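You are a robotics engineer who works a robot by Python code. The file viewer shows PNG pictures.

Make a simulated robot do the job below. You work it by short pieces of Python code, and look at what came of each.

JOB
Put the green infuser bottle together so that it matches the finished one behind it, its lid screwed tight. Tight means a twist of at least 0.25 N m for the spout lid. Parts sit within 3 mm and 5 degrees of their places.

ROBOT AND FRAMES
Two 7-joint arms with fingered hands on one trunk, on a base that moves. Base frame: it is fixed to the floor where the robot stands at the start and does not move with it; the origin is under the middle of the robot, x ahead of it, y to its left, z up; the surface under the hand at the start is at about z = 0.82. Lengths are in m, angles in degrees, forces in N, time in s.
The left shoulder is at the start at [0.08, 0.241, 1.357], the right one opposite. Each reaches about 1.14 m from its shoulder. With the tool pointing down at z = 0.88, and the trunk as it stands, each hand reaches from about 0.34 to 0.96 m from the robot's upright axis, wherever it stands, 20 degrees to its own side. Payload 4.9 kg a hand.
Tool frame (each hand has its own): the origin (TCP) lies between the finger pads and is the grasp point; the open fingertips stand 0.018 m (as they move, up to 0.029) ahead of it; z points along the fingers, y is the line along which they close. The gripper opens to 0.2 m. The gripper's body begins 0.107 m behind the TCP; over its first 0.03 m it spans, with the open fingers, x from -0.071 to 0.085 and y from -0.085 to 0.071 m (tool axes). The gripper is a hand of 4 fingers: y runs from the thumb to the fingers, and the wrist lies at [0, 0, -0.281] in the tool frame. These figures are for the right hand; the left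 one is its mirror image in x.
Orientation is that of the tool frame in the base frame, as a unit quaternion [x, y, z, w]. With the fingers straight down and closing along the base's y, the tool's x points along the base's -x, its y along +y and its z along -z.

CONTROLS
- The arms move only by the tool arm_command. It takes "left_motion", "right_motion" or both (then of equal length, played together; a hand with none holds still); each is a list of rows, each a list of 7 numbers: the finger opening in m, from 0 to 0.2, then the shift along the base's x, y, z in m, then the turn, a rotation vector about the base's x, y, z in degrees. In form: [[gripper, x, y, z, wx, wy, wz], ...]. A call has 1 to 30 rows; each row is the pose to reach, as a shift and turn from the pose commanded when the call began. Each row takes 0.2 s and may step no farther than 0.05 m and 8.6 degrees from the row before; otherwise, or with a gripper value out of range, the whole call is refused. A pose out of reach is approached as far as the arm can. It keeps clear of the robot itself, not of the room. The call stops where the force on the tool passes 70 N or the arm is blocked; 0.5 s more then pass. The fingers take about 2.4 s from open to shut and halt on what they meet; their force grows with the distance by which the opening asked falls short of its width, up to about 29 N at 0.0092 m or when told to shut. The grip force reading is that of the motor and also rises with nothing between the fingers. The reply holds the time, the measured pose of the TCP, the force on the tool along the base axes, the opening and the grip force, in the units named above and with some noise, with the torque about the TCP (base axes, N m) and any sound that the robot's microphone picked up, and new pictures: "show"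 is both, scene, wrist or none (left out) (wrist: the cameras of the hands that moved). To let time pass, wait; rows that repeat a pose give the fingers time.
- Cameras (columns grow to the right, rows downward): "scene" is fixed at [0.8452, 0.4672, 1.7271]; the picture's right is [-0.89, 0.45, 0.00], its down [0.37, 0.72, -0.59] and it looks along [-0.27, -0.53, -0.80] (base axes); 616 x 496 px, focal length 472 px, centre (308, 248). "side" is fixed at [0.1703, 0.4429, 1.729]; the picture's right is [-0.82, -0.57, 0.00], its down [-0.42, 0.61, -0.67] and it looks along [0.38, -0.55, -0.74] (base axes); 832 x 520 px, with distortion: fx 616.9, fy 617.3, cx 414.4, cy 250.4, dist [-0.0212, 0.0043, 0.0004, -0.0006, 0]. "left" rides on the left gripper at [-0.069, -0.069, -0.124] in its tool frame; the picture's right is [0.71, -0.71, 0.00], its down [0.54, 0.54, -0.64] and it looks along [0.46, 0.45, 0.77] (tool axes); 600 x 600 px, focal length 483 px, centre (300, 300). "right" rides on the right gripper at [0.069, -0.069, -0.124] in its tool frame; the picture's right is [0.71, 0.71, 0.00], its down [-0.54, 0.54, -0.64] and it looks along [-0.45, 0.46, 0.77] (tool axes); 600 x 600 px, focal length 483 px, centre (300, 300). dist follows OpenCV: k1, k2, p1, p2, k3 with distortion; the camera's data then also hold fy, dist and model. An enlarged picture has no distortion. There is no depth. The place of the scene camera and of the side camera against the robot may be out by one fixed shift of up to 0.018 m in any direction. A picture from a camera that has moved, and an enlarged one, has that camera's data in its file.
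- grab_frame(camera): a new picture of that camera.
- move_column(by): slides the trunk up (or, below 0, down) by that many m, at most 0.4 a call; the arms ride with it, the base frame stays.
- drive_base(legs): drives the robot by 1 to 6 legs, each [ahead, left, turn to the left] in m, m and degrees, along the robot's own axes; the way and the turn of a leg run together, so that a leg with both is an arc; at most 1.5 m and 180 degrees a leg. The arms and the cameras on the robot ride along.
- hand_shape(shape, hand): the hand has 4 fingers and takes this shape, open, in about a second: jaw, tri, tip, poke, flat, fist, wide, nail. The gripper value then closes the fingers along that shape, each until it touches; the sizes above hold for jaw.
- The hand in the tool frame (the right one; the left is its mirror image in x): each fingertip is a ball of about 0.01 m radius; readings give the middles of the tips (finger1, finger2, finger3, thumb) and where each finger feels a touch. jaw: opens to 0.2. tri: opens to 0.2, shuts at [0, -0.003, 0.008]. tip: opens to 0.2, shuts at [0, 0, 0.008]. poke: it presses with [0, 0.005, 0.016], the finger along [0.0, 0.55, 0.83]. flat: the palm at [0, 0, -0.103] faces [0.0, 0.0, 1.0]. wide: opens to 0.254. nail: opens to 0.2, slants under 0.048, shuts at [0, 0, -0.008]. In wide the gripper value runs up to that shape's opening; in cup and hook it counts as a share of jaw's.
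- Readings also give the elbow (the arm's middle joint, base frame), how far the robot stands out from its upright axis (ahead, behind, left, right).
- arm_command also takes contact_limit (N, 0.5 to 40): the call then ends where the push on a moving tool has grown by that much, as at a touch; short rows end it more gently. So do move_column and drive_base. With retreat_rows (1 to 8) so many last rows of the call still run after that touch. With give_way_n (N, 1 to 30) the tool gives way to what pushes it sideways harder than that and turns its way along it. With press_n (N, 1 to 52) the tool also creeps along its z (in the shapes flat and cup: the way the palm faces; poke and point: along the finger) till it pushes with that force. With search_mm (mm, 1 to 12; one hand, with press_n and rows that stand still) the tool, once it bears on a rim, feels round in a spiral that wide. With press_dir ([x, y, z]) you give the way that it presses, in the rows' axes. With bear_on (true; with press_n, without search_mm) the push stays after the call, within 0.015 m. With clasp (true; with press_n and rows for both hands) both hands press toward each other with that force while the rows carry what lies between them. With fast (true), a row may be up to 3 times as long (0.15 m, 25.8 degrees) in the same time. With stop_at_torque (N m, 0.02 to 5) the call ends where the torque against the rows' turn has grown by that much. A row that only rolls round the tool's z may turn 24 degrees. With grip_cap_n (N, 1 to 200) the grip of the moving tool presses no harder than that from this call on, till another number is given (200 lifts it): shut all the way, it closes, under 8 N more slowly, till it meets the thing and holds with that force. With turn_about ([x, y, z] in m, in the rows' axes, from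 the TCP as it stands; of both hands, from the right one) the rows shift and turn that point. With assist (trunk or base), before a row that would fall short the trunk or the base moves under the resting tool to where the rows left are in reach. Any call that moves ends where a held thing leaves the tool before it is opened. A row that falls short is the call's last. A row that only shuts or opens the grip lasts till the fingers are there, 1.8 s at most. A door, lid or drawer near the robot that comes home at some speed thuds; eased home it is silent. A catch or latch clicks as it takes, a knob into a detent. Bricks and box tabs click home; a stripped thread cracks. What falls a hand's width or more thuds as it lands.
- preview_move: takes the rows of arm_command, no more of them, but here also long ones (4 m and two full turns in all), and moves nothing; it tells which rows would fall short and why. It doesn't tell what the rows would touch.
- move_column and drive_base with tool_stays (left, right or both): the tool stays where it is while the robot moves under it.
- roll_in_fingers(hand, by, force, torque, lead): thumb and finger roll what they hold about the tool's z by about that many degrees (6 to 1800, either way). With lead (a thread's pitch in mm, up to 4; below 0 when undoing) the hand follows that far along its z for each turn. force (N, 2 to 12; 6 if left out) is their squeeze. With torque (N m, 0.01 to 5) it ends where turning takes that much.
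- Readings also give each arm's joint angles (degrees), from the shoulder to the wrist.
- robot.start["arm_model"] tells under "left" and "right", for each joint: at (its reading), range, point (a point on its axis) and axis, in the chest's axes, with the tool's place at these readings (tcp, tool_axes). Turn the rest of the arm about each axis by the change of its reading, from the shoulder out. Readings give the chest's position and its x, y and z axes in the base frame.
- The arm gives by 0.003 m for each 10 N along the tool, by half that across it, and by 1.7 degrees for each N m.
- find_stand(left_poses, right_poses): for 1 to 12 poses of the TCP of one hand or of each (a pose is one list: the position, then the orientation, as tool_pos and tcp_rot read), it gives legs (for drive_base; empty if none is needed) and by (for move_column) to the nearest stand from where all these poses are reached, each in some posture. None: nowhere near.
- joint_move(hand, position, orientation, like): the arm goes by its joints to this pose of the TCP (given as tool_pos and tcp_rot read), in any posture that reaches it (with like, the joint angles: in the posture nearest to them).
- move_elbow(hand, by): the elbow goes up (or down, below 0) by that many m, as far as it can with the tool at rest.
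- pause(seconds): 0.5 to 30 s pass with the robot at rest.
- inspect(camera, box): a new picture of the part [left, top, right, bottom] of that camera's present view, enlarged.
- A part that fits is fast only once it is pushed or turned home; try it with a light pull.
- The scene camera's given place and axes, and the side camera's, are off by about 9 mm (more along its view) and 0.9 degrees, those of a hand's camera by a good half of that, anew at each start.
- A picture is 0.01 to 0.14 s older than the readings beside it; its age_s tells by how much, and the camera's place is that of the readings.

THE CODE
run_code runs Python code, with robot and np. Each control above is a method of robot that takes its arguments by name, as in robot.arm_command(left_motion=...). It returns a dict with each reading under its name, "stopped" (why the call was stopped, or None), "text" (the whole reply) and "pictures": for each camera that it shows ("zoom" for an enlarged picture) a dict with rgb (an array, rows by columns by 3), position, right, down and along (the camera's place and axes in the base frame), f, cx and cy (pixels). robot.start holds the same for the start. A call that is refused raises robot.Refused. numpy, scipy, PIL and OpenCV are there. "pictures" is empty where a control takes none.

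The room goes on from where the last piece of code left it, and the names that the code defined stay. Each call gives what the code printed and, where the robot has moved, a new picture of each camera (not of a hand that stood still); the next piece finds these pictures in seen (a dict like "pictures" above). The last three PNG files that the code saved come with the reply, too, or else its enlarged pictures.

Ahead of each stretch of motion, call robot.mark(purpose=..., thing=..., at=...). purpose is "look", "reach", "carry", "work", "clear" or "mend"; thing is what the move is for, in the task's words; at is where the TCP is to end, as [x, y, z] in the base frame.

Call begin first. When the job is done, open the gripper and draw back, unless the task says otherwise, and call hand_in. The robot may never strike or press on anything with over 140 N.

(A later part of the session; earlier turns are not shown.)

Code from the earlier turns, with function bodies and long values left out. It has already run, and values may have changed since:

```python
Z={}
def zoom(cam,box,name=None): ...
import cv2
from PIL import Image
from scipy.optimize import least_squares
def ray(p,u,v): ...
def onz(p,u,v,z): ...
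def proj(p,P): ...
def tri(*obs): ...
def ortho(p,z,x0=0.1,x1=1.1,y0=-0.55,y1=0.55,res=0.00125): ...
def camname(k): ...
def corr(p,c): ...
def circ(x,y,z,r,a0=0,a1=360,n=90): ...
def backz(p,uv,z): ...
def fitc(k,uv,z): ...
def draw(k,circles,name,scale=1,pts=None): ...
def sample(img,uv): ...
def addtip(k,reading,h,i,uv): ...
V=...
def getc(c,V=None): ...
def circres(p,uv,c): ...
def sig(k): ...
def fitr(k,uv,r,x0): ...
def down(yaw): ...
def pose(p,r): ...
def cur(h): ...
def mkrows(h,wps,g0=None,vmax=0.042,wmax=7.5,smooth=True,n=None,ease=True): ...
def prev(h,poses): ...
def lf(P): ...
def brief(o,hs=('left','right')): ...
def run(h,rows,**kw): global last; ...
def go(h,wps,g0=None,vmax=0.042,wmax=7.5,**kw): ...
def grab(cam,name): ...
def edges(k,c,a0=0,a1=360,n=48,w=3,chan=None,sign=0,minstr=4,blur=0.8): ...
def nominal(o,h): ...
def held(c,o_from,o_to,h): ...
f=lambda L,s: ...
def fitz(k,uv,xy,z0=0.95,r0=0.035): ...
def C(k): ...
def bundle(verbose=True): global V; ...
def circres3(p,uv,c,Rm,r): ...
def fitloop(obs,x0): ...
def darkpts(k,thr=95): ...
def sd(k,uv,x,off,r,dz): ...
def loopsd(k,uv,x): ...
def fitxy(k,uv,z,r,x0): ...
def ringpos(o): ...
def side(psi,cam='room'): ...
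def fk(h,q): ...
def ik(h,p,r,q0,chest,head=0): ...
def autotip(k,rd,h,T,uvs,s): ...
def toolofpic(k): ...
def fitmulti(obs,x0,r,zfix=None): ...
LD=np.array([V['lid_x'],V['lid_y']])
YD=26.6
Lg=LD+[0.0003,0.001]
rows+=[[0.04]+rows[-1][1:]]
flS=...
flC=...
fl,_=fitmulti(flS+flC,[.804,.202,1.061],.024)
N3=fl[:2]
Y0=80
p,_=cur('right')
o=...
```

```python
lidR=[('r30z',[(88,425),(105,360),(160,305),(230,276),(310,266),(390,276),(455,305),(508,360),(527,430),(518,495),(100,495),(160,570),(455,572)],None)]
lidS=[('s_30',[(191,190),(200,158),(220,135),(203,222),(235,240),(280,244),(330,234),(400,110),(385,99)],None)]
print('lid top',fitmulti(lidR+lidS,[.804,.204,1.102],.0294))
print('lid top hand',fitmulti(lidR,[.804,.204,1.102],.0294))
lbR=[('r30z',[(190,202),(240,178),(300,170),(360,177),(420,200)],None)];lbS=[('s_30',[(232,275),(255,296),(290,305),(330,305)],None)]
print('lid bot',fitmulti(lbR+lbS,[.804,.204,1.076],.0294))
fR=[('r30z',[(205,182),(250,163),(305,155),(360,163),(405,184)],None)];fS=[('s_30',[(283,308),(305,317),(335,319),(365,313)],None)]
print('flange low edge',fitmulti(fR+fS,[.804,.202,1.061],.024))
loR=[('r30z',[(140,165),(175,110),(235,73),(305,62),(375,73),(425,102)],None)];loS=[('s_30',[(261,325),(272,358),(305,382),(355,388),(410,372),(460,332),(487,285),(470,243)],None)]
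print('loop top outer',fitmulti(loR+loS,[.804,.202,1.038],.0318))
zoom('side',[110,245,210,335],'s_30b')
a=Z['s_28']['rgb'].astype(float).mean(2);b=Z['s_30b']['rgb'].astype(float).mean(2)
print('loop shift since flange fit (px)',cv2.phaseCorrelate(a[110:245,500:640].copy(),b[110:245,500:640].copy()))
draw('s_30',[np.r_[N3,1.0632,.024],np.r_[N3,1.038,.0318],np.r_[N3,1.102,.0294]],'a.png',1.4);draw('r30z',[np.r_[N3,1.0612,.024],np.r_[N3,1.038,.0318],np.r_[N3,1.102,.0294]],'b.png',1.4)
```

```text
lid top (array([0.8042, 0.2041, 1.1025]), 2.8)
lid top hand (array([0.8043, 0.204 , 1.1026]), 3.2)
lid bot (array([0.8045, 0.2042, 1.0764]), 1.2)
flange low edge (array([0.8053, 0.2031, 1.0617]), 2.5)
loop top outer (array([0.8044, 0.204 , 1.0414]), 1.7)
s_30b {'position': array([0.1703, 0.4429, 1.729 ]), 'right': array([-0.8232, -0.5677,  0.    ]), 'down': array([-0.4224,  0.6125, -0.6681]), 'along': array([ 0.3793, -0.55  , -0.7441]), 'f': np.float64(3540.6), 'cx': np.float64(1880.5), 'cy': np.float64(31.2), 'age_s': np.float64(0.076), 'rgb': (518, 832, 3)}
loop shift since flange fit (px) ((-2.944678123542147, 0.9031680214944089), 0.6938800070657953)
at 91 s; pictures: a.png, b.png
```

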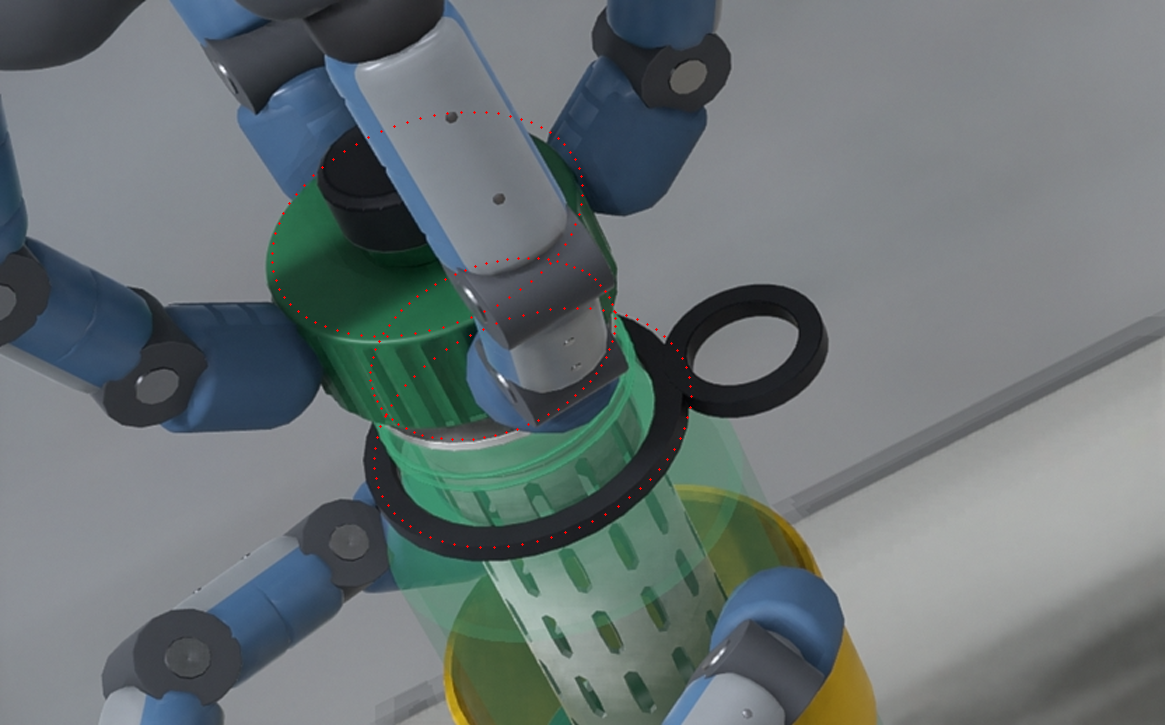

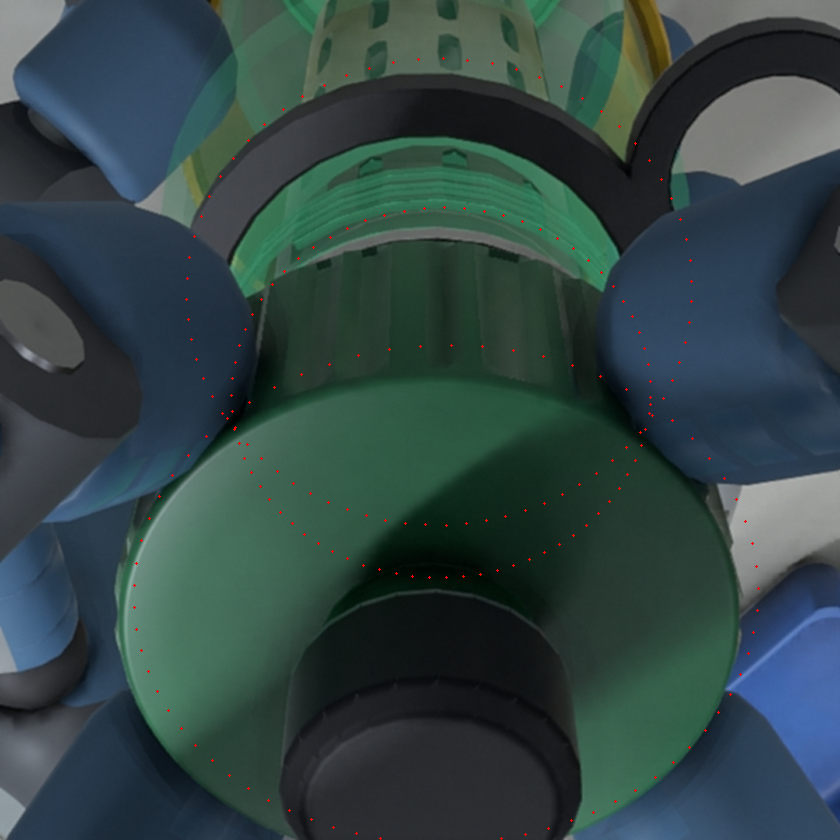

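```python
rows=[[0.04,0.0005,-0.001,-z,0,0,0] for z in[0.005,0.009,0.012,0.015,0.018,0.021,0.024,0.027,0.030,0.033,0.036,0.039]]
o=run('right',rows,contact_limit=4);o31=o;brief(o,('left',))
zoom('right',[170,90,430,350],'r31z');zoom('side',[105,235,215,335],'s_31')
```

```text
t 93.7 stopped stopped in row 10 (right hand): the force on the tool changed by as much as was asked; the commanded pose now lies on the row's line, as far along as the tool got
right [0.8045, 0.2046, 1.0698] ypr [79.6  0.1 -0.2] F [-0.6, 0.7, 0.3] T [0.02, -0.02, 0.0] w 0.0569 grip 22.0 q [15.9, 88.4, -91.6, 81.1, 88.3, -88.2, -104.4]
['left_touch: [[-0.0543, 0.0022, 0.0086], [-0.002, 0.0526, 0.007], [0.0576, -0.0026, 0.0072], [0.0029, -0.0563, 0.008]]', 'right_touch: [[0.0292, -0.001, 0.0069], [-0.0008, 0.0295, 0.0074], [-0.0279, 0.0, 0.0066], [0.001, -0.0296, 0.0073]]', "right joints allow a turn about the tool's z of: [280.0, -60.0]", "stopped in row 10 (right hand): the force on the tool changed by as much as was asked; the commanded pose now lies on the row's line, as far along as the tool got"]
t 93.7 stopped stopped in row 10 (right hand): the force on the tool changed by as much as was asked; the commanded pose now lies on the row's line, as far along as the tool got
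left [0.8025, 0.2092, 0.9398] ypr [-164.9  -45.1   90.2] F [1.1, 0.7, -0.6] T [0.05, -0.01, 0.0] w 0.1004 grip 19.8 q [49.9, 28.6, -67.8, 75.8, 117.8, -60.8, -47.6]
['left_touch: [[-0.0543, 0.0022, 0.0086], [-0.002, 0.0526, 0.007], [0.0576, -0.0026, 0.0072], [0.0029, -0.0563, 0.008]]', 'right_touch: [[0.0292, -0.001, 0.0069], [-0.0008, 0.0295, 0.0074], [-0.0279, 0.0, 0.0066], [0.001, -0.0296, 0.0073]]', "right joints allow a turn about the tool's z of: [280.0, -60.0]", "stopped in row 10 (right hand): the force on the tool changed by as much as was asked; the commanded pose now lies on the row's line, as far along as the tool got"]
r31z {'position': array([0.8608, 0.1244, 1.1951]), 'right': array([-0.8231, -0.5679,  0.0013]), 'down': array([-0.4351,  0.632 ,  0.6412]), 'along': array([-0.365 ,  0.5273, -0.7674]), 'f': np.float64(1114.3), 'cx': np.float64(300.0), 'cy': np.float64(484.6), 'age_s': np.float64(0.044), 'rgb': (600, 600, 3)}
s_31 {'position': array([0.1703, 0.4429, 1.729 ]), 'right': array([-0.8232, -0.5677,  0.    ]), 'down': array([-0.4224,  0.6125, -0.6681]), 'along': array([ 0.3793, -0.55  , -0.7441]), 'f': np.float64(3183.8), 'cx': np.float64(1733.2), 'cy': np.float64(80.2), 'age_s': np.float64(0.085), 'rgb': (518, 832, 3)}
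at 94 s; pictures: scene, right, side, 169_zoom.png, 170_zoom.png
```

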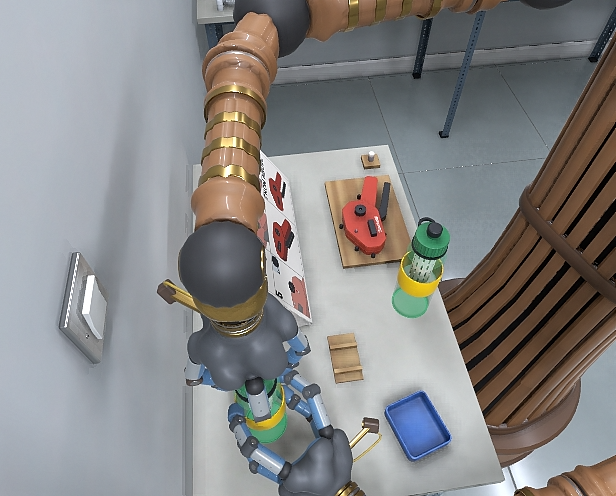

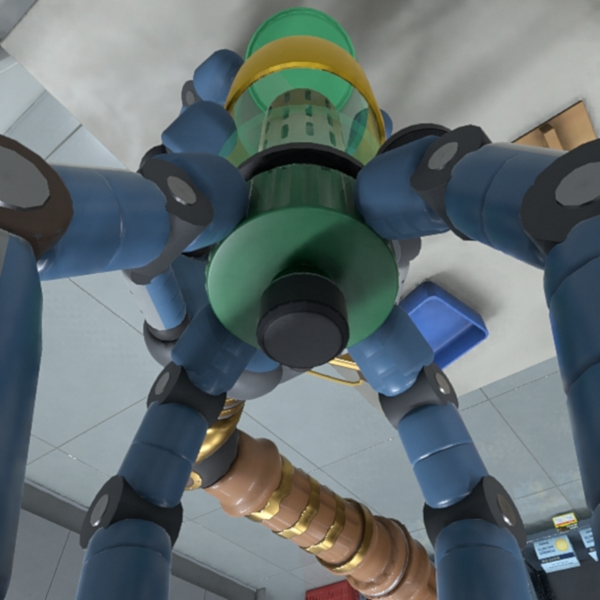

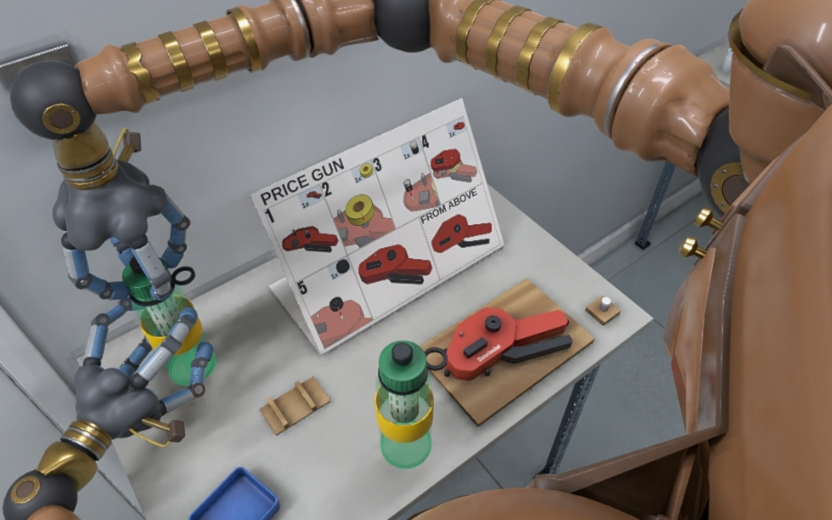

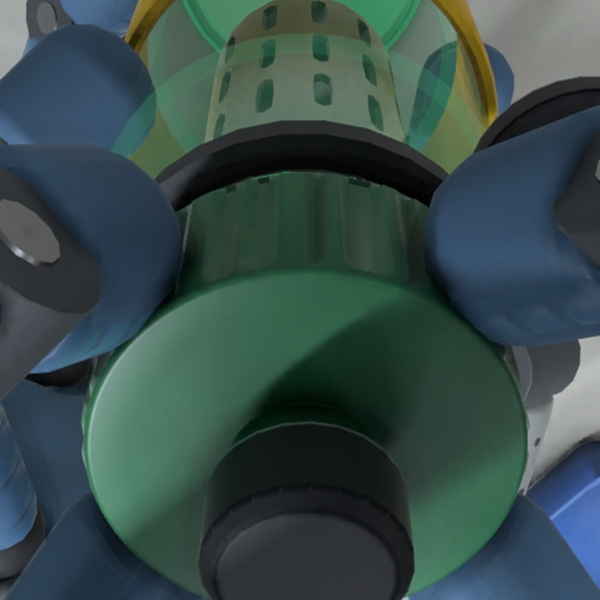

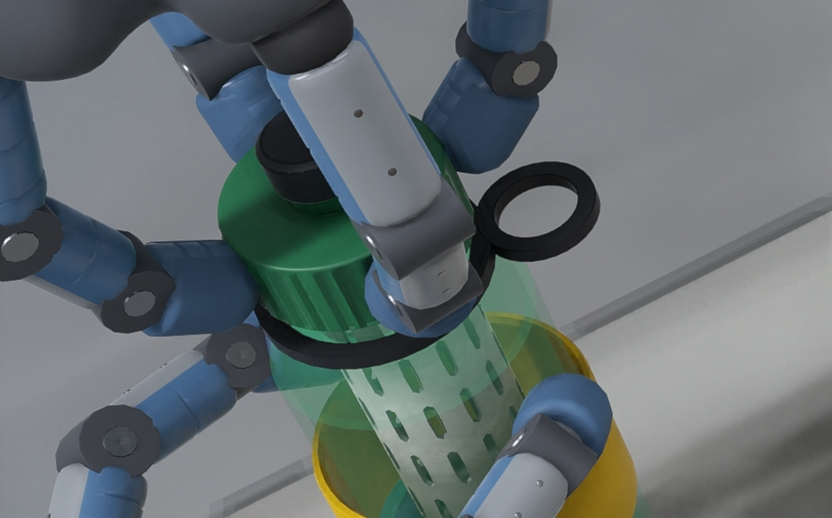

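```python
robot.mark(purpose='work',thing='spout lid',at=[0.8045,0.204,1.063])
ang=np.cumsum([5,10]+[15]*15+[12,8]);print(ang[-1])
rows=[[0.04,0,0,0,0,0,-float(a)] for a in ang]
o=run('right',rows,press_n=4,stop_at_torque=0.22,grip_cap_n=16);o32=o;brief(o,('left',))
zoom('right',[170,90,430,350],'r32z');zoom('side',[105,235,215,335],'s_32')
```

```text
260
t 98.0 stopped None
right [0.8045, 0.2039, 1.0675] ypr [ 1.797e+02 -1.000e-01 -1.000e-01] F [0.7, 0.3, 5.0] T [-0.05, -0.03, 0.06] w 0.0574 grip 16.2 q [13.4, 71.4, -69.8, 81.1, 67.6, -105.6, 151.5]
['left_touch: [[-0.0521, 0.0019, 0.0078], [-0.0019, 0.0524, 0.0066], [0.057, -0.0034, 0.0071], [0.0029, -0.0571, 0.0069]]', 'right_touch: [[0.0292, -0.0013, 0.0068], [-0.0016, 0.0287, 0.0073], [-0.0289, -0.0003, 0.0066], [0.001, -0.0306, 0.0067]]', "right joints allow a turn about the tool's z of: [20.0, -320.0]"]
t 98.0 stopped None
left [0.8022, 0.2095, 0.9398] ypr [-165.   -45.2   90.1] F [0.4, 0.6, -1.7] T [0.03, -0.08, -0.1] w 0.1009 grip 20.2 q [49.9, 28.7, -67.8, 75.7, 117.8, -60.9, -47.8]
['left_touch: [[-0.0521, 0.0019, 0.0078], [-0.0019, 0.0524, 0.0066], [0.057, -0.0034, 0.0071], [0.0029, -0.0571, 0.0069]]', 'right_touch: [[0.0292, -0.0013, 0.0068], [-0.0016, 0.0287, 0.0073], [-0.0289, -0.0003, 0.0066], [0.001, -0.0306, 0.0067]]', "right joints allow a turn about the tool's z of: [20.0, -320.0]"]
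r32z {'position': array([0.8743, 0.2724, 1.1924]), 'right': array([ 0.702 , -0.7121, -0.004 ]), 'down': array([-0.5445, -0.5402,  0.6415]), 'along': array([-0.4591, -0.4482, -0.7671]), 'f': np.float64(1114.3), 'cx': np.float64(300.0), 'cy': np.float64(484.6), 'age_s': np.float64(0.025), 'rgb': (600, 600, 3)}
s_32 {'position': array([0.1703, 0.4429, 1.729 ]), 'right': array([-0.8232, -0.5677,  0.    ]), 'down': array([-0.4224,  0.6125, -0.6681]), 'along': array([ 0.3793, -0.55  , -0.7441]), 'f': np.float64(3183.8), 'cx': np.float64(1733.2), 'cy': np.float64(80.2), 'age_s': np.float64(0.1), 'rgb': (518, 832, 3)}
at 98 s; pictures: scene, right, side, 173_zoom.png, 174_zoom.png
```

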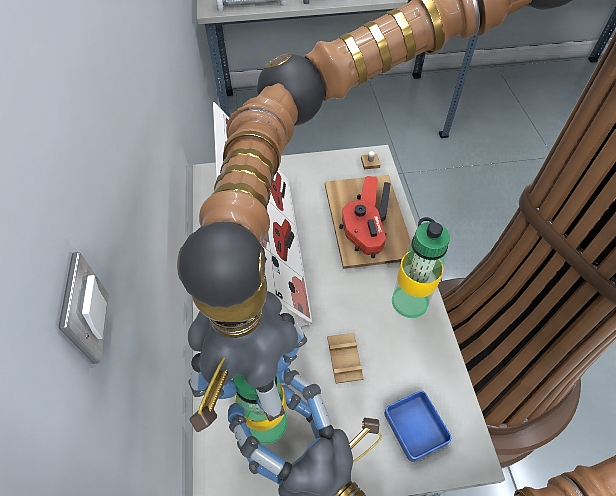

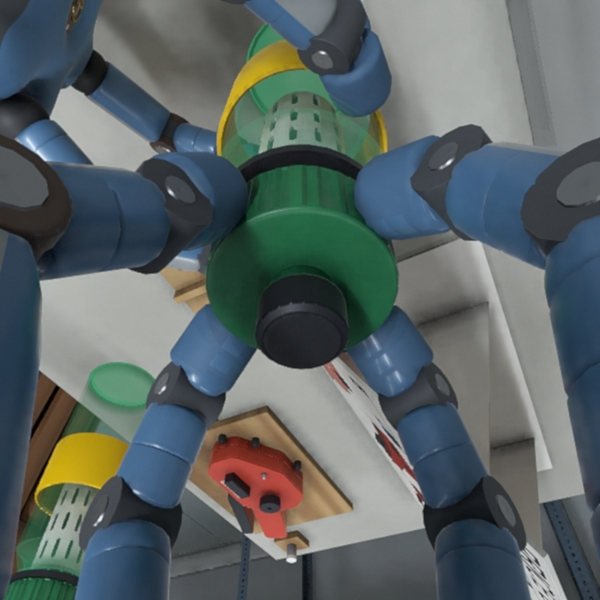

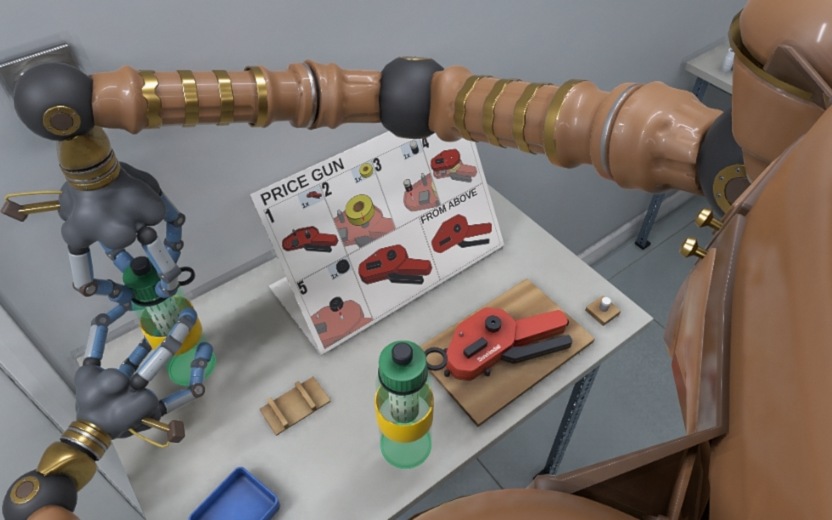

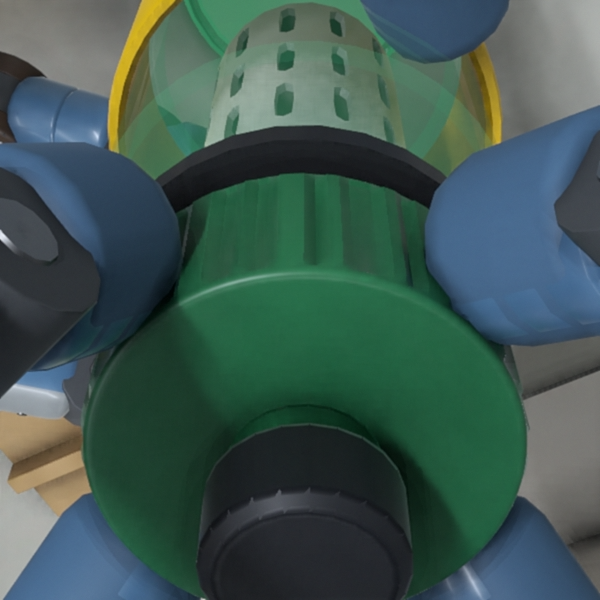

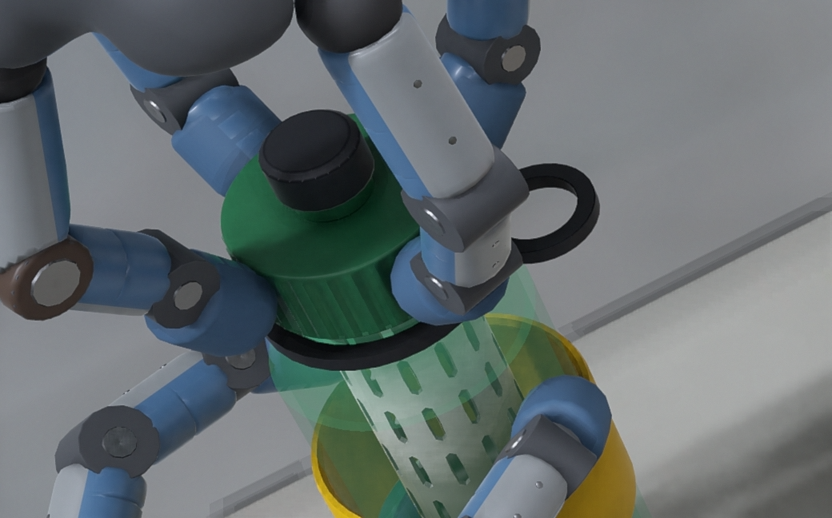

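```python
print('elbow',o['right_elbow'])
def unwind(A):
    st_=[10,20]+[23]*int((A-50)//23)+[14,6];st_=np.array(st_,float);st_*=A/st_.sum()
    if st_.max()>23.9:
        st_=np.array([10,20]+[23]*int((A-50)//23+1)+[14,6],float);st_*=A/st_.sum()
    ang=np.cumsum(st_)
    rows=[[0.074,0,0,0.001,0,0,0]]+[[0.074,0,0,0.001,0,0,float(a)] for a in ang]
    rows+=[[0.04,0,0,0.001,0,0,float(ang[-1])]]
    return run('right',rows,grip_cap_n=16)
o=unwind(260);o33=o;print('elbow',o['right_elbow'])
```

```text
elbow [0.5725, -0.1297, 1.2541]
t 104.9 stopped None
right [0.8042, 0.202, 1.0664] ypr [79.5  0.2 -0.1] F [1.2, 0.3, -0.6] T [0.02, -0.04, 0.05] w 0.058 grip 15.8 q [16.1, 86.6, -89.8, 81.2, 86.3, -89.7, -104.3]
['left_touch: [[-0.0531, 0.0025, 0.0084], [-0.0025, 0.0513, 0.0065], [0.0568, -0.0031, 0.0064], [0.0033, -0.0573, 0.0075]]', 'right_touch: [[0.0293, -0.0012, 0.0062], [-0.0012, 0.0287, 0.0068], [-0.0294, 0.0009, 0.007], [0.0009, -0.0304, 0.0069]]', "right joints allow a turn about the tool's z of: [280.0, -60.0]"]
elbow [0.5881, -0.1527, 1.352]
at 105 s; pictures: scene, right, side
```

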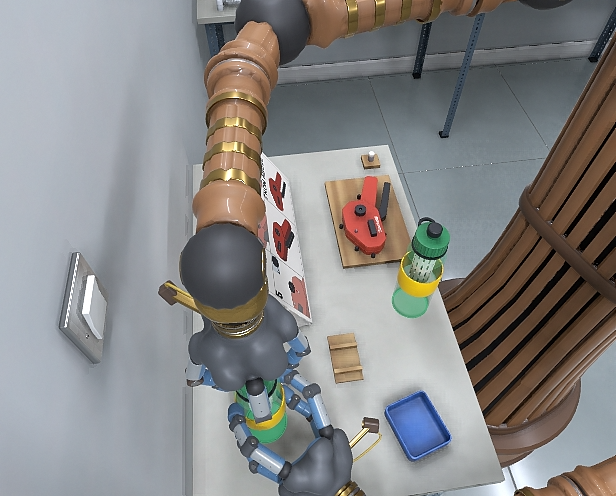

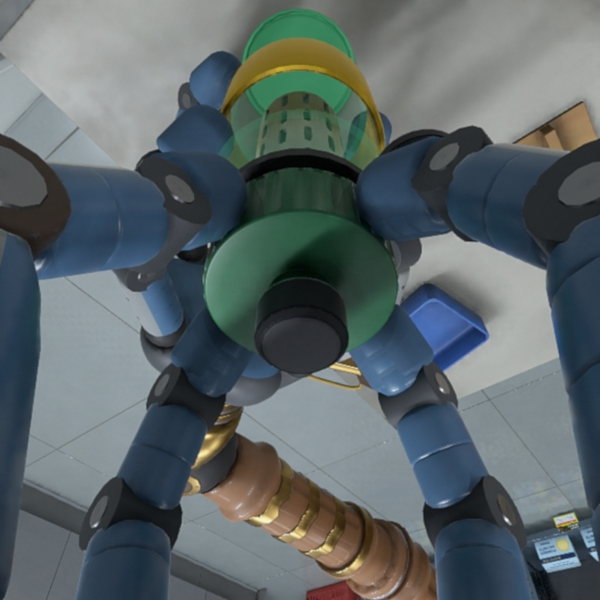

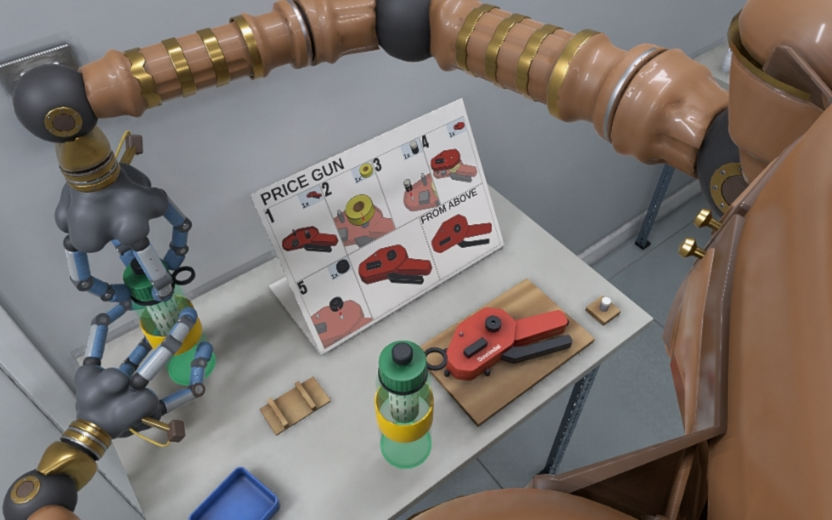

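```python
ang=np.cumsum([4,8]+[10]*24+[6])
rows=[[0.04,0,0,0,0,0,-float(a)] for a in ang]
o=run('right',rows,press_n=3,stop_at_torque=0.22);o34=o;brief(o,('left',))
zoom('right',[170,90,430,350],'r34z');zoom('side',[105,235,215,335],'s_34')
```

```text
t 110.7 stopped None
right [0.8033, 0.2035, 1.0612] ypr [-1.784e+02 -1.000e-01 -1.000e-01] F [1.1, 0.8, 2.7] T [-0.03, -0.06, 0.03] w 0.0585 grip 15.9 q [12.0, 67.6, -64.8, 81.2, 62.4, -109.0, 147.8]
['left_touch: [[-0.0526, 0.0018, 0.0075], [-0.0024, 0.0522, 0.007], [0.0574, -0.0028, 0.0065], [0.0031, -0.057, 0.0075]]', 'right_touch: [[0.0288, -0.0013, 0.0073], [-0.0013, 0.028, 0.0073], [-0.0289, 0.0, 0.0066], [0.0009, -0.0296, 0.0068]]', "right joints allow a turn about the tool's z of: [30.0, -320.0]"]
t 110.7 stopped None
left [0.8024, 0.2105, 0.9396] ypr [-165.1  -45.3   90.1] F [-1.9, -0.6, -0.9] T [0.03, -0.13, -0.04] w 0.1009 grip 20.3 q [49.9, 28.7, -67.9, 75.8, 117.8, -60.8, -47.8]
['left_touch: [[-0.0526, 0.0018, 0.0075], [-0.0024, 0.0522, 0.007], [0.0574, -0.0028, 0.0065], [0.0031, -0.057, 0.0075]]', 'right_touch: [[0.0288, -0.0013, 0.0073], [-0.0013, 0.028, 0.0073], [-0.0289, 0.0, 0.0066], [0.0009, -0.0296, 0.0068]]', "right joints allow a turn about the tool's z of: [30.0, -320.0]"]
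r34z {'position': array([0.871 , 0.2737, 1.1866]), 'right': array([ 0.7254, -0.6883, -0.003 ]), 'down': array([-0.5268, -0.5578,  0.6413]), 'along': array([-0.4431, -0.4636, -0.7672]), 'f': np.float64(1114.3), 'cx': np.float64(300.0), 'cy': np.float64(484.6), 'age_s': np.float64(0.046), 'rgb': (600, 600, 3)}
s_34 {'position': array([0.1703, 0.4429, 1.729 ]), 'right': array([-0.8232, -0.5677,  0.    ]), 'down': array([-0.4224,  0.6125, -0.6681]), 'along': array([ 0.3793, -0.55  , -0.7441]), 'f': np.float64(3183.8), 'cx': np.float64(1733.2), 'cy': np.float64(80.2), 'age_s': np.float64(0.087), 'rgb': (518, 832, 3)}
at 111 s; pictures: scene, right, side, 179_zoom.png, 180_zoom.png
```

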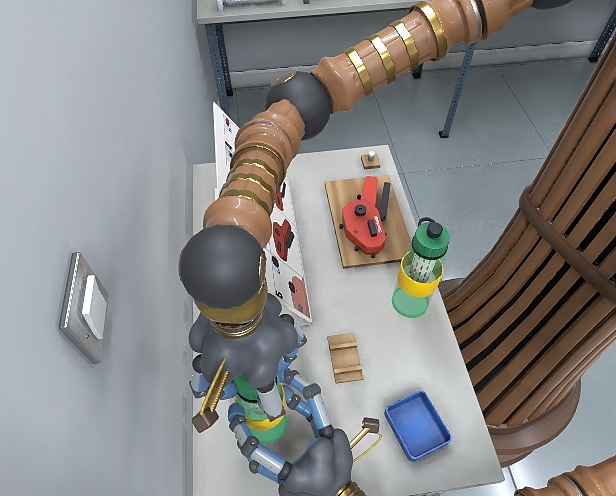

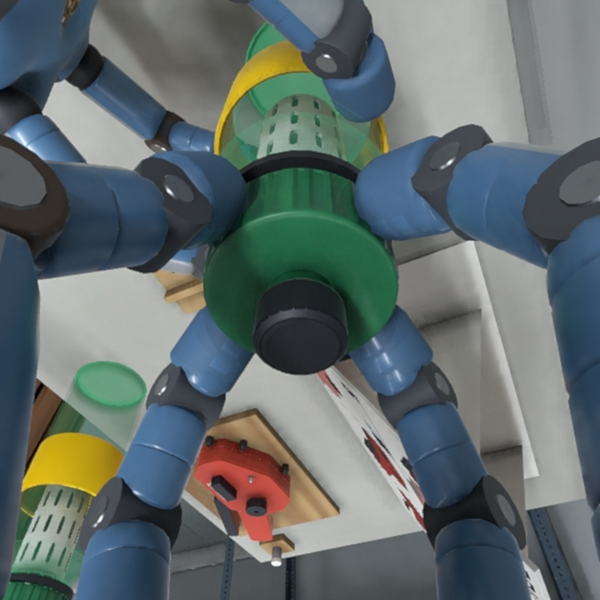

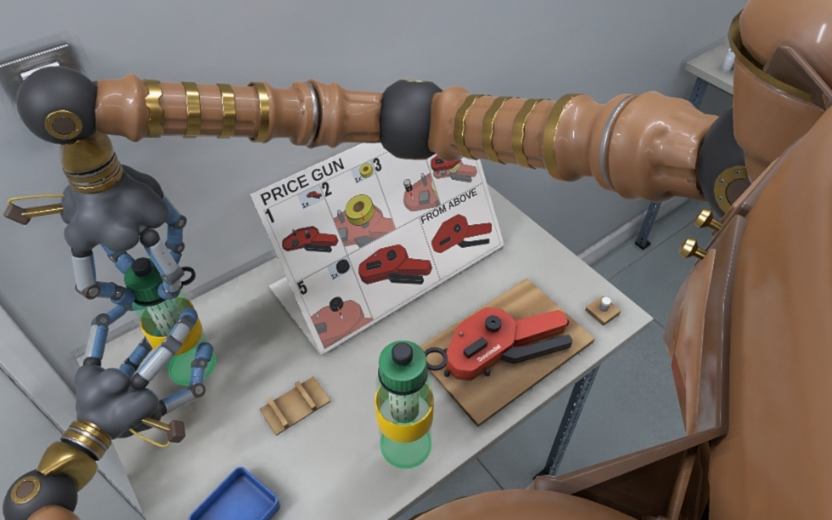

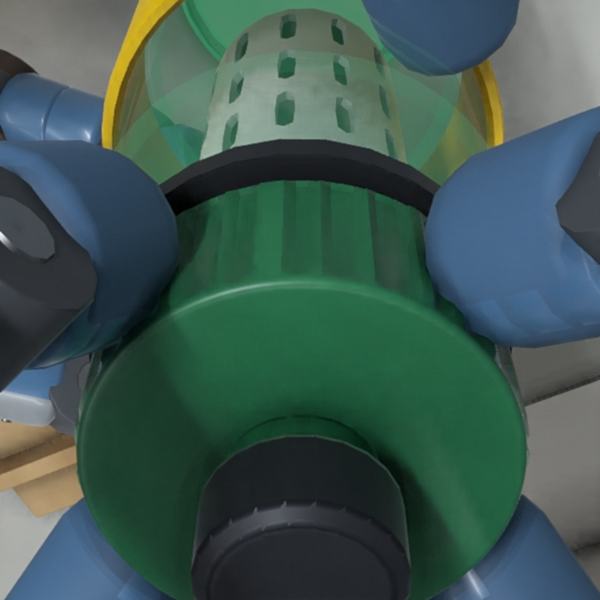

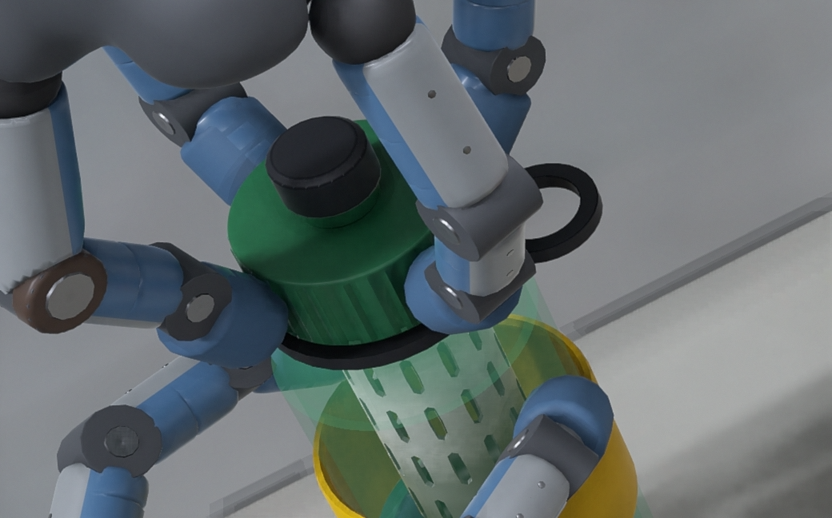

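```python
xy=np.array([0.8045,0.2032])
def zonly(k,uv,xy,r): return round(float(least_squares(lambda q:circres(C(k),uv,np.r_[xy,q[0],r]),[1.06],x_scale=.001).x[0]),4)
print('ours lid top',[zonly(k,uv,xy,.0294) for k,uv in[('s_31',[(218,210),(228,243),(260,264),(310,270),(355,258)]),('s_32',[(222,222),(235,255),(270,275),(320,277),(370,262)]),('s_34',[(229,228),(242,260),(280,281),(330,283),(378,267)])]])
print('ours loop low',zonly('s_34',[(285,351),(320,366),(360,369),(400,359),(435,343)],xy,.0318))
zt=V['z_tab'];rb=fitc('s_ref3',[(261,350),(275,405),(320,457),(405,482),(490,457),(535,410),(553,345)],zt)[:2]
print('ref lid top',zonly('s_ref2',[(242,160),(255,205),(280,234),(320,255),(365,262),(410,254),(450,232),(478,195),(487,160)],rb,.0294),'ref loop low',zonly('s_ref2',[(245,272),(290,320),(367,338),(440,321),(486,270)],rb,.0318))
```

```text
ours lid top [1.0748, 1.0713, 1.0685]
ours loop low 1.0348
ref lid top 1.0661 ref loop low 1.0333
at 111 s; pictures: none, as the robot has not moved
```

```python
st_=np.array([10,20]+[23]*7+[15,6],float);ang=np.cumsum(st_);print(ang[-1])
rows=[[0.074,0,0,0.0015,0,0,0]]+[[0.074,0,0,0.003,0,0,float(a)] for a in ang]+[[0.04,0,0,0.003,0,0,float(ang[-1])]]
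o=run('right',rows,grip_cap_n=16)
assert o['stopped'] is None and 0.054<o['right_gripper_width']<0.061
ang=np.cumsum([4]+[8]*25)
o=run('right',[[0.04,0,0,0,0,0,-float(a)] for a in ang],press_n=2.5,stop_at_torque=0.22);o35=o;brief(o,('left',))
zoom('right',[170,90,430,350],'r35z');zoom('side',[105,235,215,335],'s_35')
```

```text
212.0
t 114.7 stopped None
right [0.8023, 0.2028, 1.0628] ypr [33.5  0.4 -0.1] F [1.1, 1.6, 1.3] T [0.06, -0.1, 0.01] w 0.0576 grip 16.3 q [16.0, 85.5, -89.1, 81.0, 85.3, -90.5, -58.5]
['left_touch: [[-0.0535, 0.0014, 0.007], [-0.0022, 0.0517, 0.0071], [0.0575, -0.0025, 0.0063], [0.0028, -0.0568, 0.0072]]', 'right_touch: [[0.028, 0.0, 0.0064], [0.0008, 0.028, 0.0071], [-0.0302, -0.0006, 0.0081], [-0.0012, -0.0301, 0.0068]]', "right joints allow a turn about the tool's z of: [230.0, -110.0]"]
t 120.4 stopped None
right [0.8044, 0.2026, 1.0595] ypr [-170.5    0.3    0. ] F [3.4, -0.7, 4.9] T [0.0, 0.01, 0.08] w 0.0584 grip 15.7 q [13.6, 70.5, -69.9, 81.4, 66.4, -105.2, 141.5]
['left_touch: [[-0.0524, 0.0026, 0.0073], [-0.0022, 0.0521, 0.0072], [0.057, -0.0027, 0.0071], [0.0031, -0.056, 0.0069]]', 'right_touch: [[0.0275, -0.0005, 0.0072], [0.0007, 0.029, 0.0061], [-0.0302, -0.0017, 0.0075], [-0.0014, -0.0285, 0.0069]]', "right joints allow a turn about the tool's z of: [30.0, -310.0]"]
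t 120.4 stopped None
left [0.8022, 0.2104, 0.9397] ypr [-164.9  -45.    90.2] F [-2.3, -0.6, -0.8] T [0.05, -0.07, -0.08] w 0.1009 grip 20.4 q [49.9, 28.7, -67.9, 75.6, 118.0, -60.9, -48.1]
['left_touch: [[-0.0524, 0.0026, 0.0073], [-0.0022, 0.0521, 0.0072], [0.057, -0.0027, 0.0071], [0.0031, -0.056, 0.0069]]', 'right_touch: [[0.0275, -0.0005, 0.0072], [0.0007, 0.029, 0.0061], [-0.0302, -0.0017, 0.0075], [-0.0014, -0.0285, 0.0069]]', "right joints allow a turn about the tool's z of: [30.0, -310.0]"]
r35z {'position': array([0.8605, 0.2819, 1.1838]), 'right': array([ 0.8141, -0.5807,  0.0046]), 'down': array([-0.4497, -0.6253,  0.6377]), 'along': array([-0.3675, -0.5212, -0.7702]), 'f': np.float64(1114.3), 'cx': np.float64(300.0), 'cy': np.float64(484.6), 'age_s': np.float64(0.036), 'rgb': (600, 600, 3)}
s_35 {'position': array([0.1703, 0.4429, 1.729 ]), 'right': array([-0.8232, -0.5677,  0.    ]), 'down': array([-0.4224,  0.6125, -0.6681]), 'along': array([ 0.3793, -0.55  , -0.7441]), 'f': np.float64(3183.8), 'cx': np.float64(1733.2), 'cy': np.float64(80.2), 'age_s': np.float64(0.078), 'rgb': (518, 832, 3)}
at 120 s; pictures: scene, right, side, 184_zoom.png, 185_zoom.png
```

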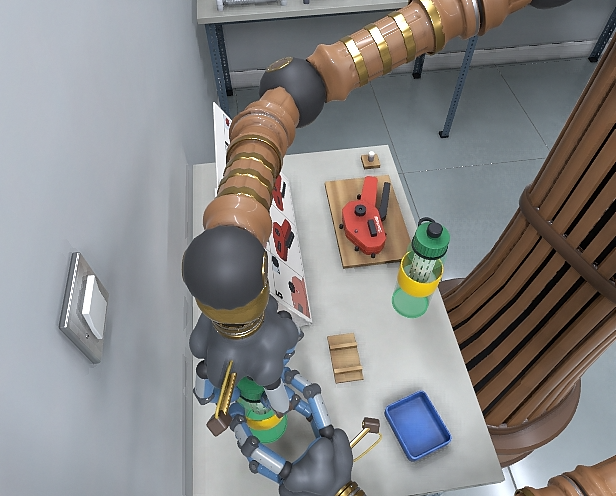

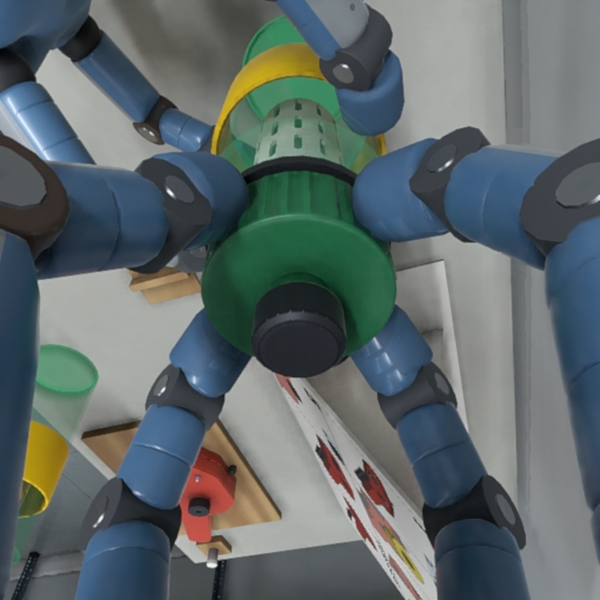

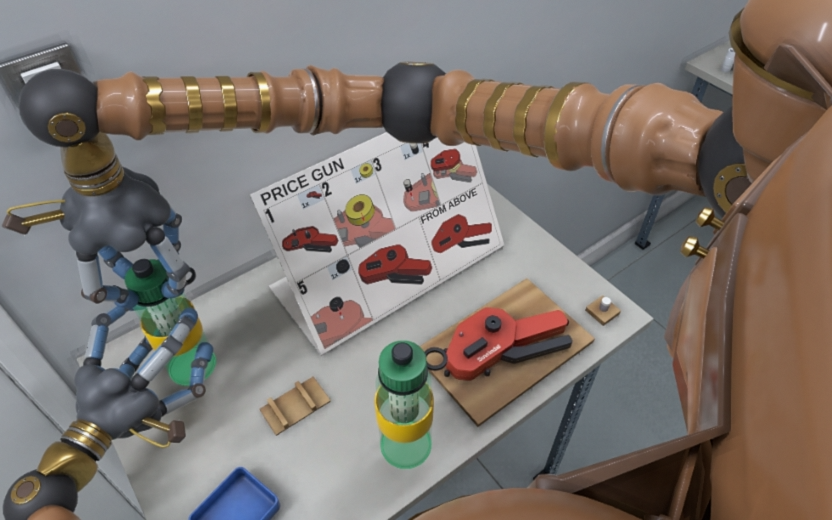

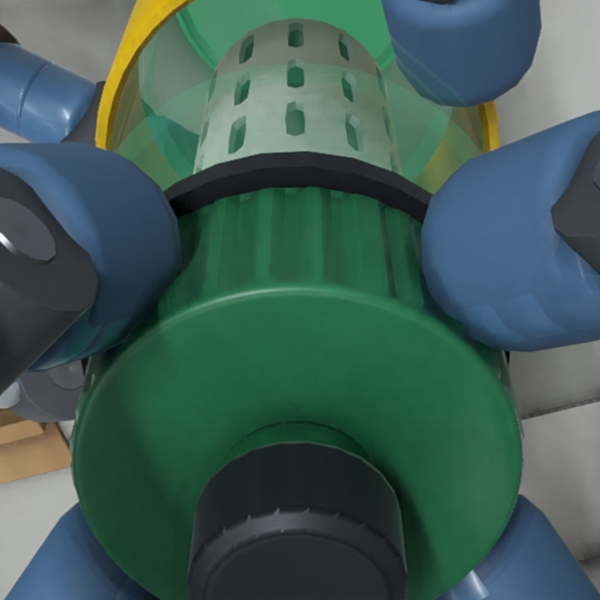

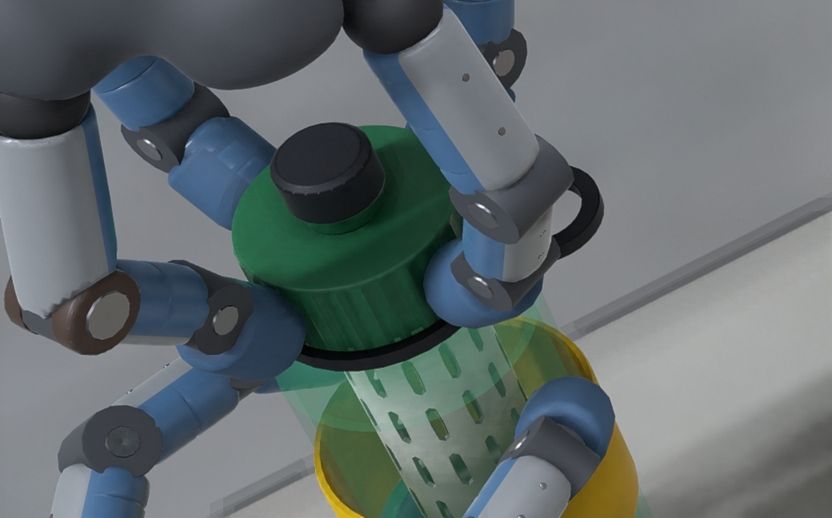

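```python
print('ours lid top',zonly('s_35',[(233,235),(246,267),(285,288),(335,290),(385,274),(425,247)],xy,.0294),'loop low',zonly('s_35',[(305,361),(335,369),(365,370),(400,361),(440,341)],xy,.0318))
st_=np.array([10,20]+[23]*4+[14,6],float);ang=np.cumsum(st_);print(ang[-1])
sx,sy=0.0007,0.0003
rows=[[0.074,0,0,0.002,0,0,0]]+[[0.074,sx,sy,0.004,0,0,float(a)] for a in ang]+[[0.04,sx,sy,0.004,0,0,float(ang[-1])]]
o=run('right',rows,grip_cap_n=18)
assert o['stopped'] is None and 0.054<o['right_gripper_width']<0.061
ang=np.cumsum([3]+[5]*27)
o=run('right',[[0.04,0,0,-0.004*float(a)/360,0,0,-float(a)] for a in ang],stop_at_torque=0.22);o36=o;brief(o,('left',))
zoom('right',[170,90,430,350],'r36z');zoom('side',[105,235,215,335],'s_36')
```

```text
ours lid top 1.0651 loop low 1.0344
142.0
Traceback (most recent call last):
  File "code65", line 5, in <module>
    o=run('right',rows,grip_cap_n=18)
  File "code15", line 12, in run
    o=robot.arm_command(**{h+'_motion':rows},**kw);last=o;brief(o,(h,));return o
Refused: row 2 steps farther than a row can; nothing moved
at 120 s; pictures: scene, side
```

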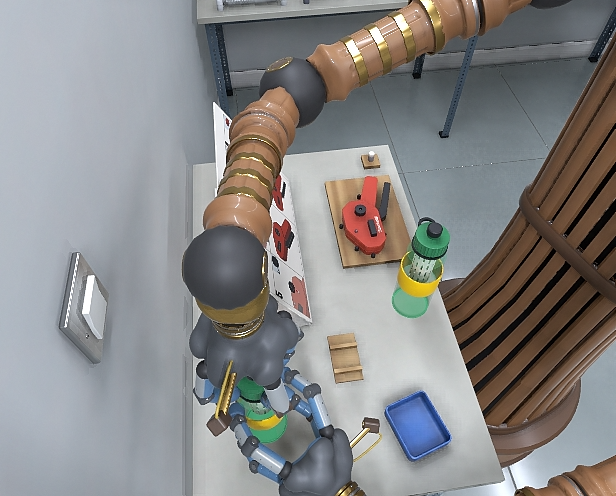

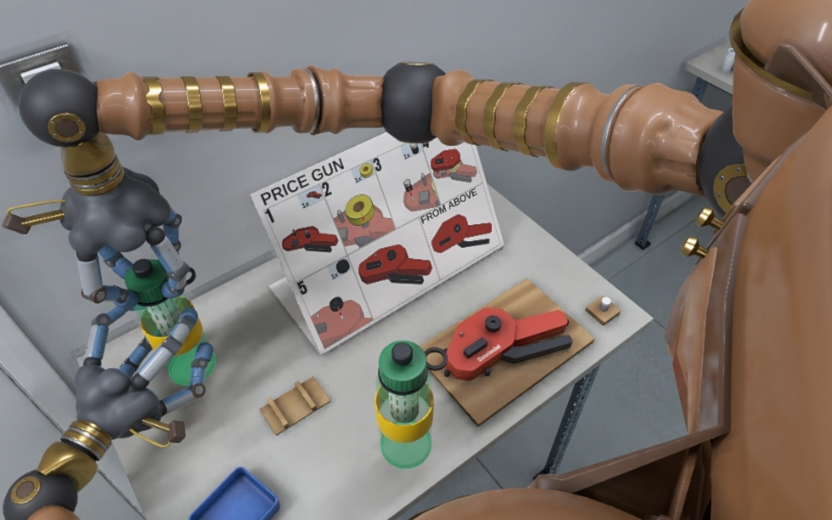

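```python
ang=np.cumsum([8,20,23,23,23,14,6])
rows=[[0.074,0,0,0.002,0,0,0]]+[[0.074,sx,sy,0.004,0,0,float(a)] for a in ang]+[[0.04,sx,sy,0.004,0,0,float(ang[-1])]]
o=run('right',rows,grip_cap_n=18)
assert o['stopped'] is None and 0.054<o['right_gripper_width']<0.061
ang=np.cumsum([3]+[5]*23)
o=run('right',[[0.04,0,0,-0.004*float(a)/360,0,0,-float(a)] for a in ang],stop_at_torque=0.22);o36=o;brief(o,('left',))
zoom('right',[170,90,430,350],'r36z');zoom('side',[105,235,215,335],'s_36')
```

```text
t 123.4 stopped None
right [0.8061, 0.2032, 1.0602] ypr [-53.2   0.2  -0.4] F [0.9, 0.1, -0.1] T [-0.01, -0.01, 0.02] w 0.0573 grip 17.7 q [16.0, 84.4, -87.8, 80.8, 84.1, -91.3, 27.8]
['left_touch: [[-0.0531, 0.0022, 0.0071], [-0.0017, 0.0516, 0.0074], [0.0566, -0.0032, 0.0066], [0.0035, -0.0575, 0.0068]]', 'right_touch: [[0.0293, 0.0, 0.0072], [0.0001, 0.0291, 0.0068], [-0.0289, -0.0011, 0.0075], [-0.0006, -0.0291, 0.0072]]', "right joints allow a turn about the tool's z of: [140.0, -200.0]"]
t 126.2 stopped stopped in row 12 (right hand): the torque grew by the amount asked; the commanded pose is now the measured one
right [0.8048, 0.2038, 1.0605] ypr [-1.036e+02  1.000e-01 -2.000e-01] F [1.0, 0.8, 0.3] T [0.04, -0.02, 0.1] w 0.0575 grip 17.4 q [16.1, 83.2, -86.4, 81.0, 82.8, -92.2, 78.1]
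['left_touch: [[-0.053, 0.0023, 0.0063], [-0.0004, 0.0511, 0.0076], [0.0571, -0.0026, 0.0071], [0.003, -0.0574, 0.0076]]', 'right_touch: [[0.0302, 0.0003, 0.0066], [0.0013, 0.0284, 0.0067], [-0.0283, -0.0008, 0.0062], [-0.0008, -0.0284, 0.0068]]', "right joints allow a turn about the tool's z of: [90.0, -250.0]", 'stopped in row 12 (right hand): the torque grew by the amount asked; the commanded pose is now the measured one']
t 126.2 stopped stopped in row 12 (right hand): the torque grew by the amount asked; the commanded pose is now the measured one
left [0.8023, 0.2096, 0.9405] ypr [-165.7  -45.5   90. ] F [0.3, -1.0, 0.1] T [0.08, 0.01, -0.14] w 0.1009 grip 19.9 q [49.4, 29.1, -67.7, 75.3, 118.2, -61.5, -47.8]
['left_touch: [[-0.053, 0.0023, 0.0063], [-0.0004, 0.0511, 0.0076], [0.0571, -0.0026, 0.0071], [0.003, -0.0574, 0.0076]]', 'right_touch: [[0.0302, 0.0003, 0.0066], [0.0013, 0.0284, 0.0067], [-0.0283, -0.0008, 0.0062], [-0.0008, -0.0284, 0.0068]]', "right joints allow a turn about the tool's z of: [90.0, -250.0]", 'stopped in row 12 (right hand): the torque grew by the amount asked; the commanded pose is now the measured one']
r36z {'position': array([0.7551, 0.2858, 1.1846]), 'right': array([ 0.8532,  0.5216, -0.0019]), 'down': array([ 0.4024, -0.6559,  0.6386]), 'along': array([ 0.3319, -0.5456, -0.7695]), 'f': np.float64(1114.3), 'cx': np.float64(300.0), 'cy': np.float64(484.6), 'age_s': np.float64(0.037), 'rgb': (600, 600, 3)}
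s_36 {'position': array([0.1703, 0.4429, 1.729 ]), 'right': array([-0.8232, -0.5677,  0.    ]), 'down': array([-0.4224,  0.6125, -0.6681]), 'along': array([ 0.3793, -0.55  , -0.7441]), 'f': np.float64(3183.8), 'cx': np.float64(1733.2), 'cy': np.float64(80.2), 'age_s': np.float64(0.112), 'rgb': (518, 832, 3)}
at 126 s; pictures: scene, right, side, 191_zoom.png, 192_zoom.png
```

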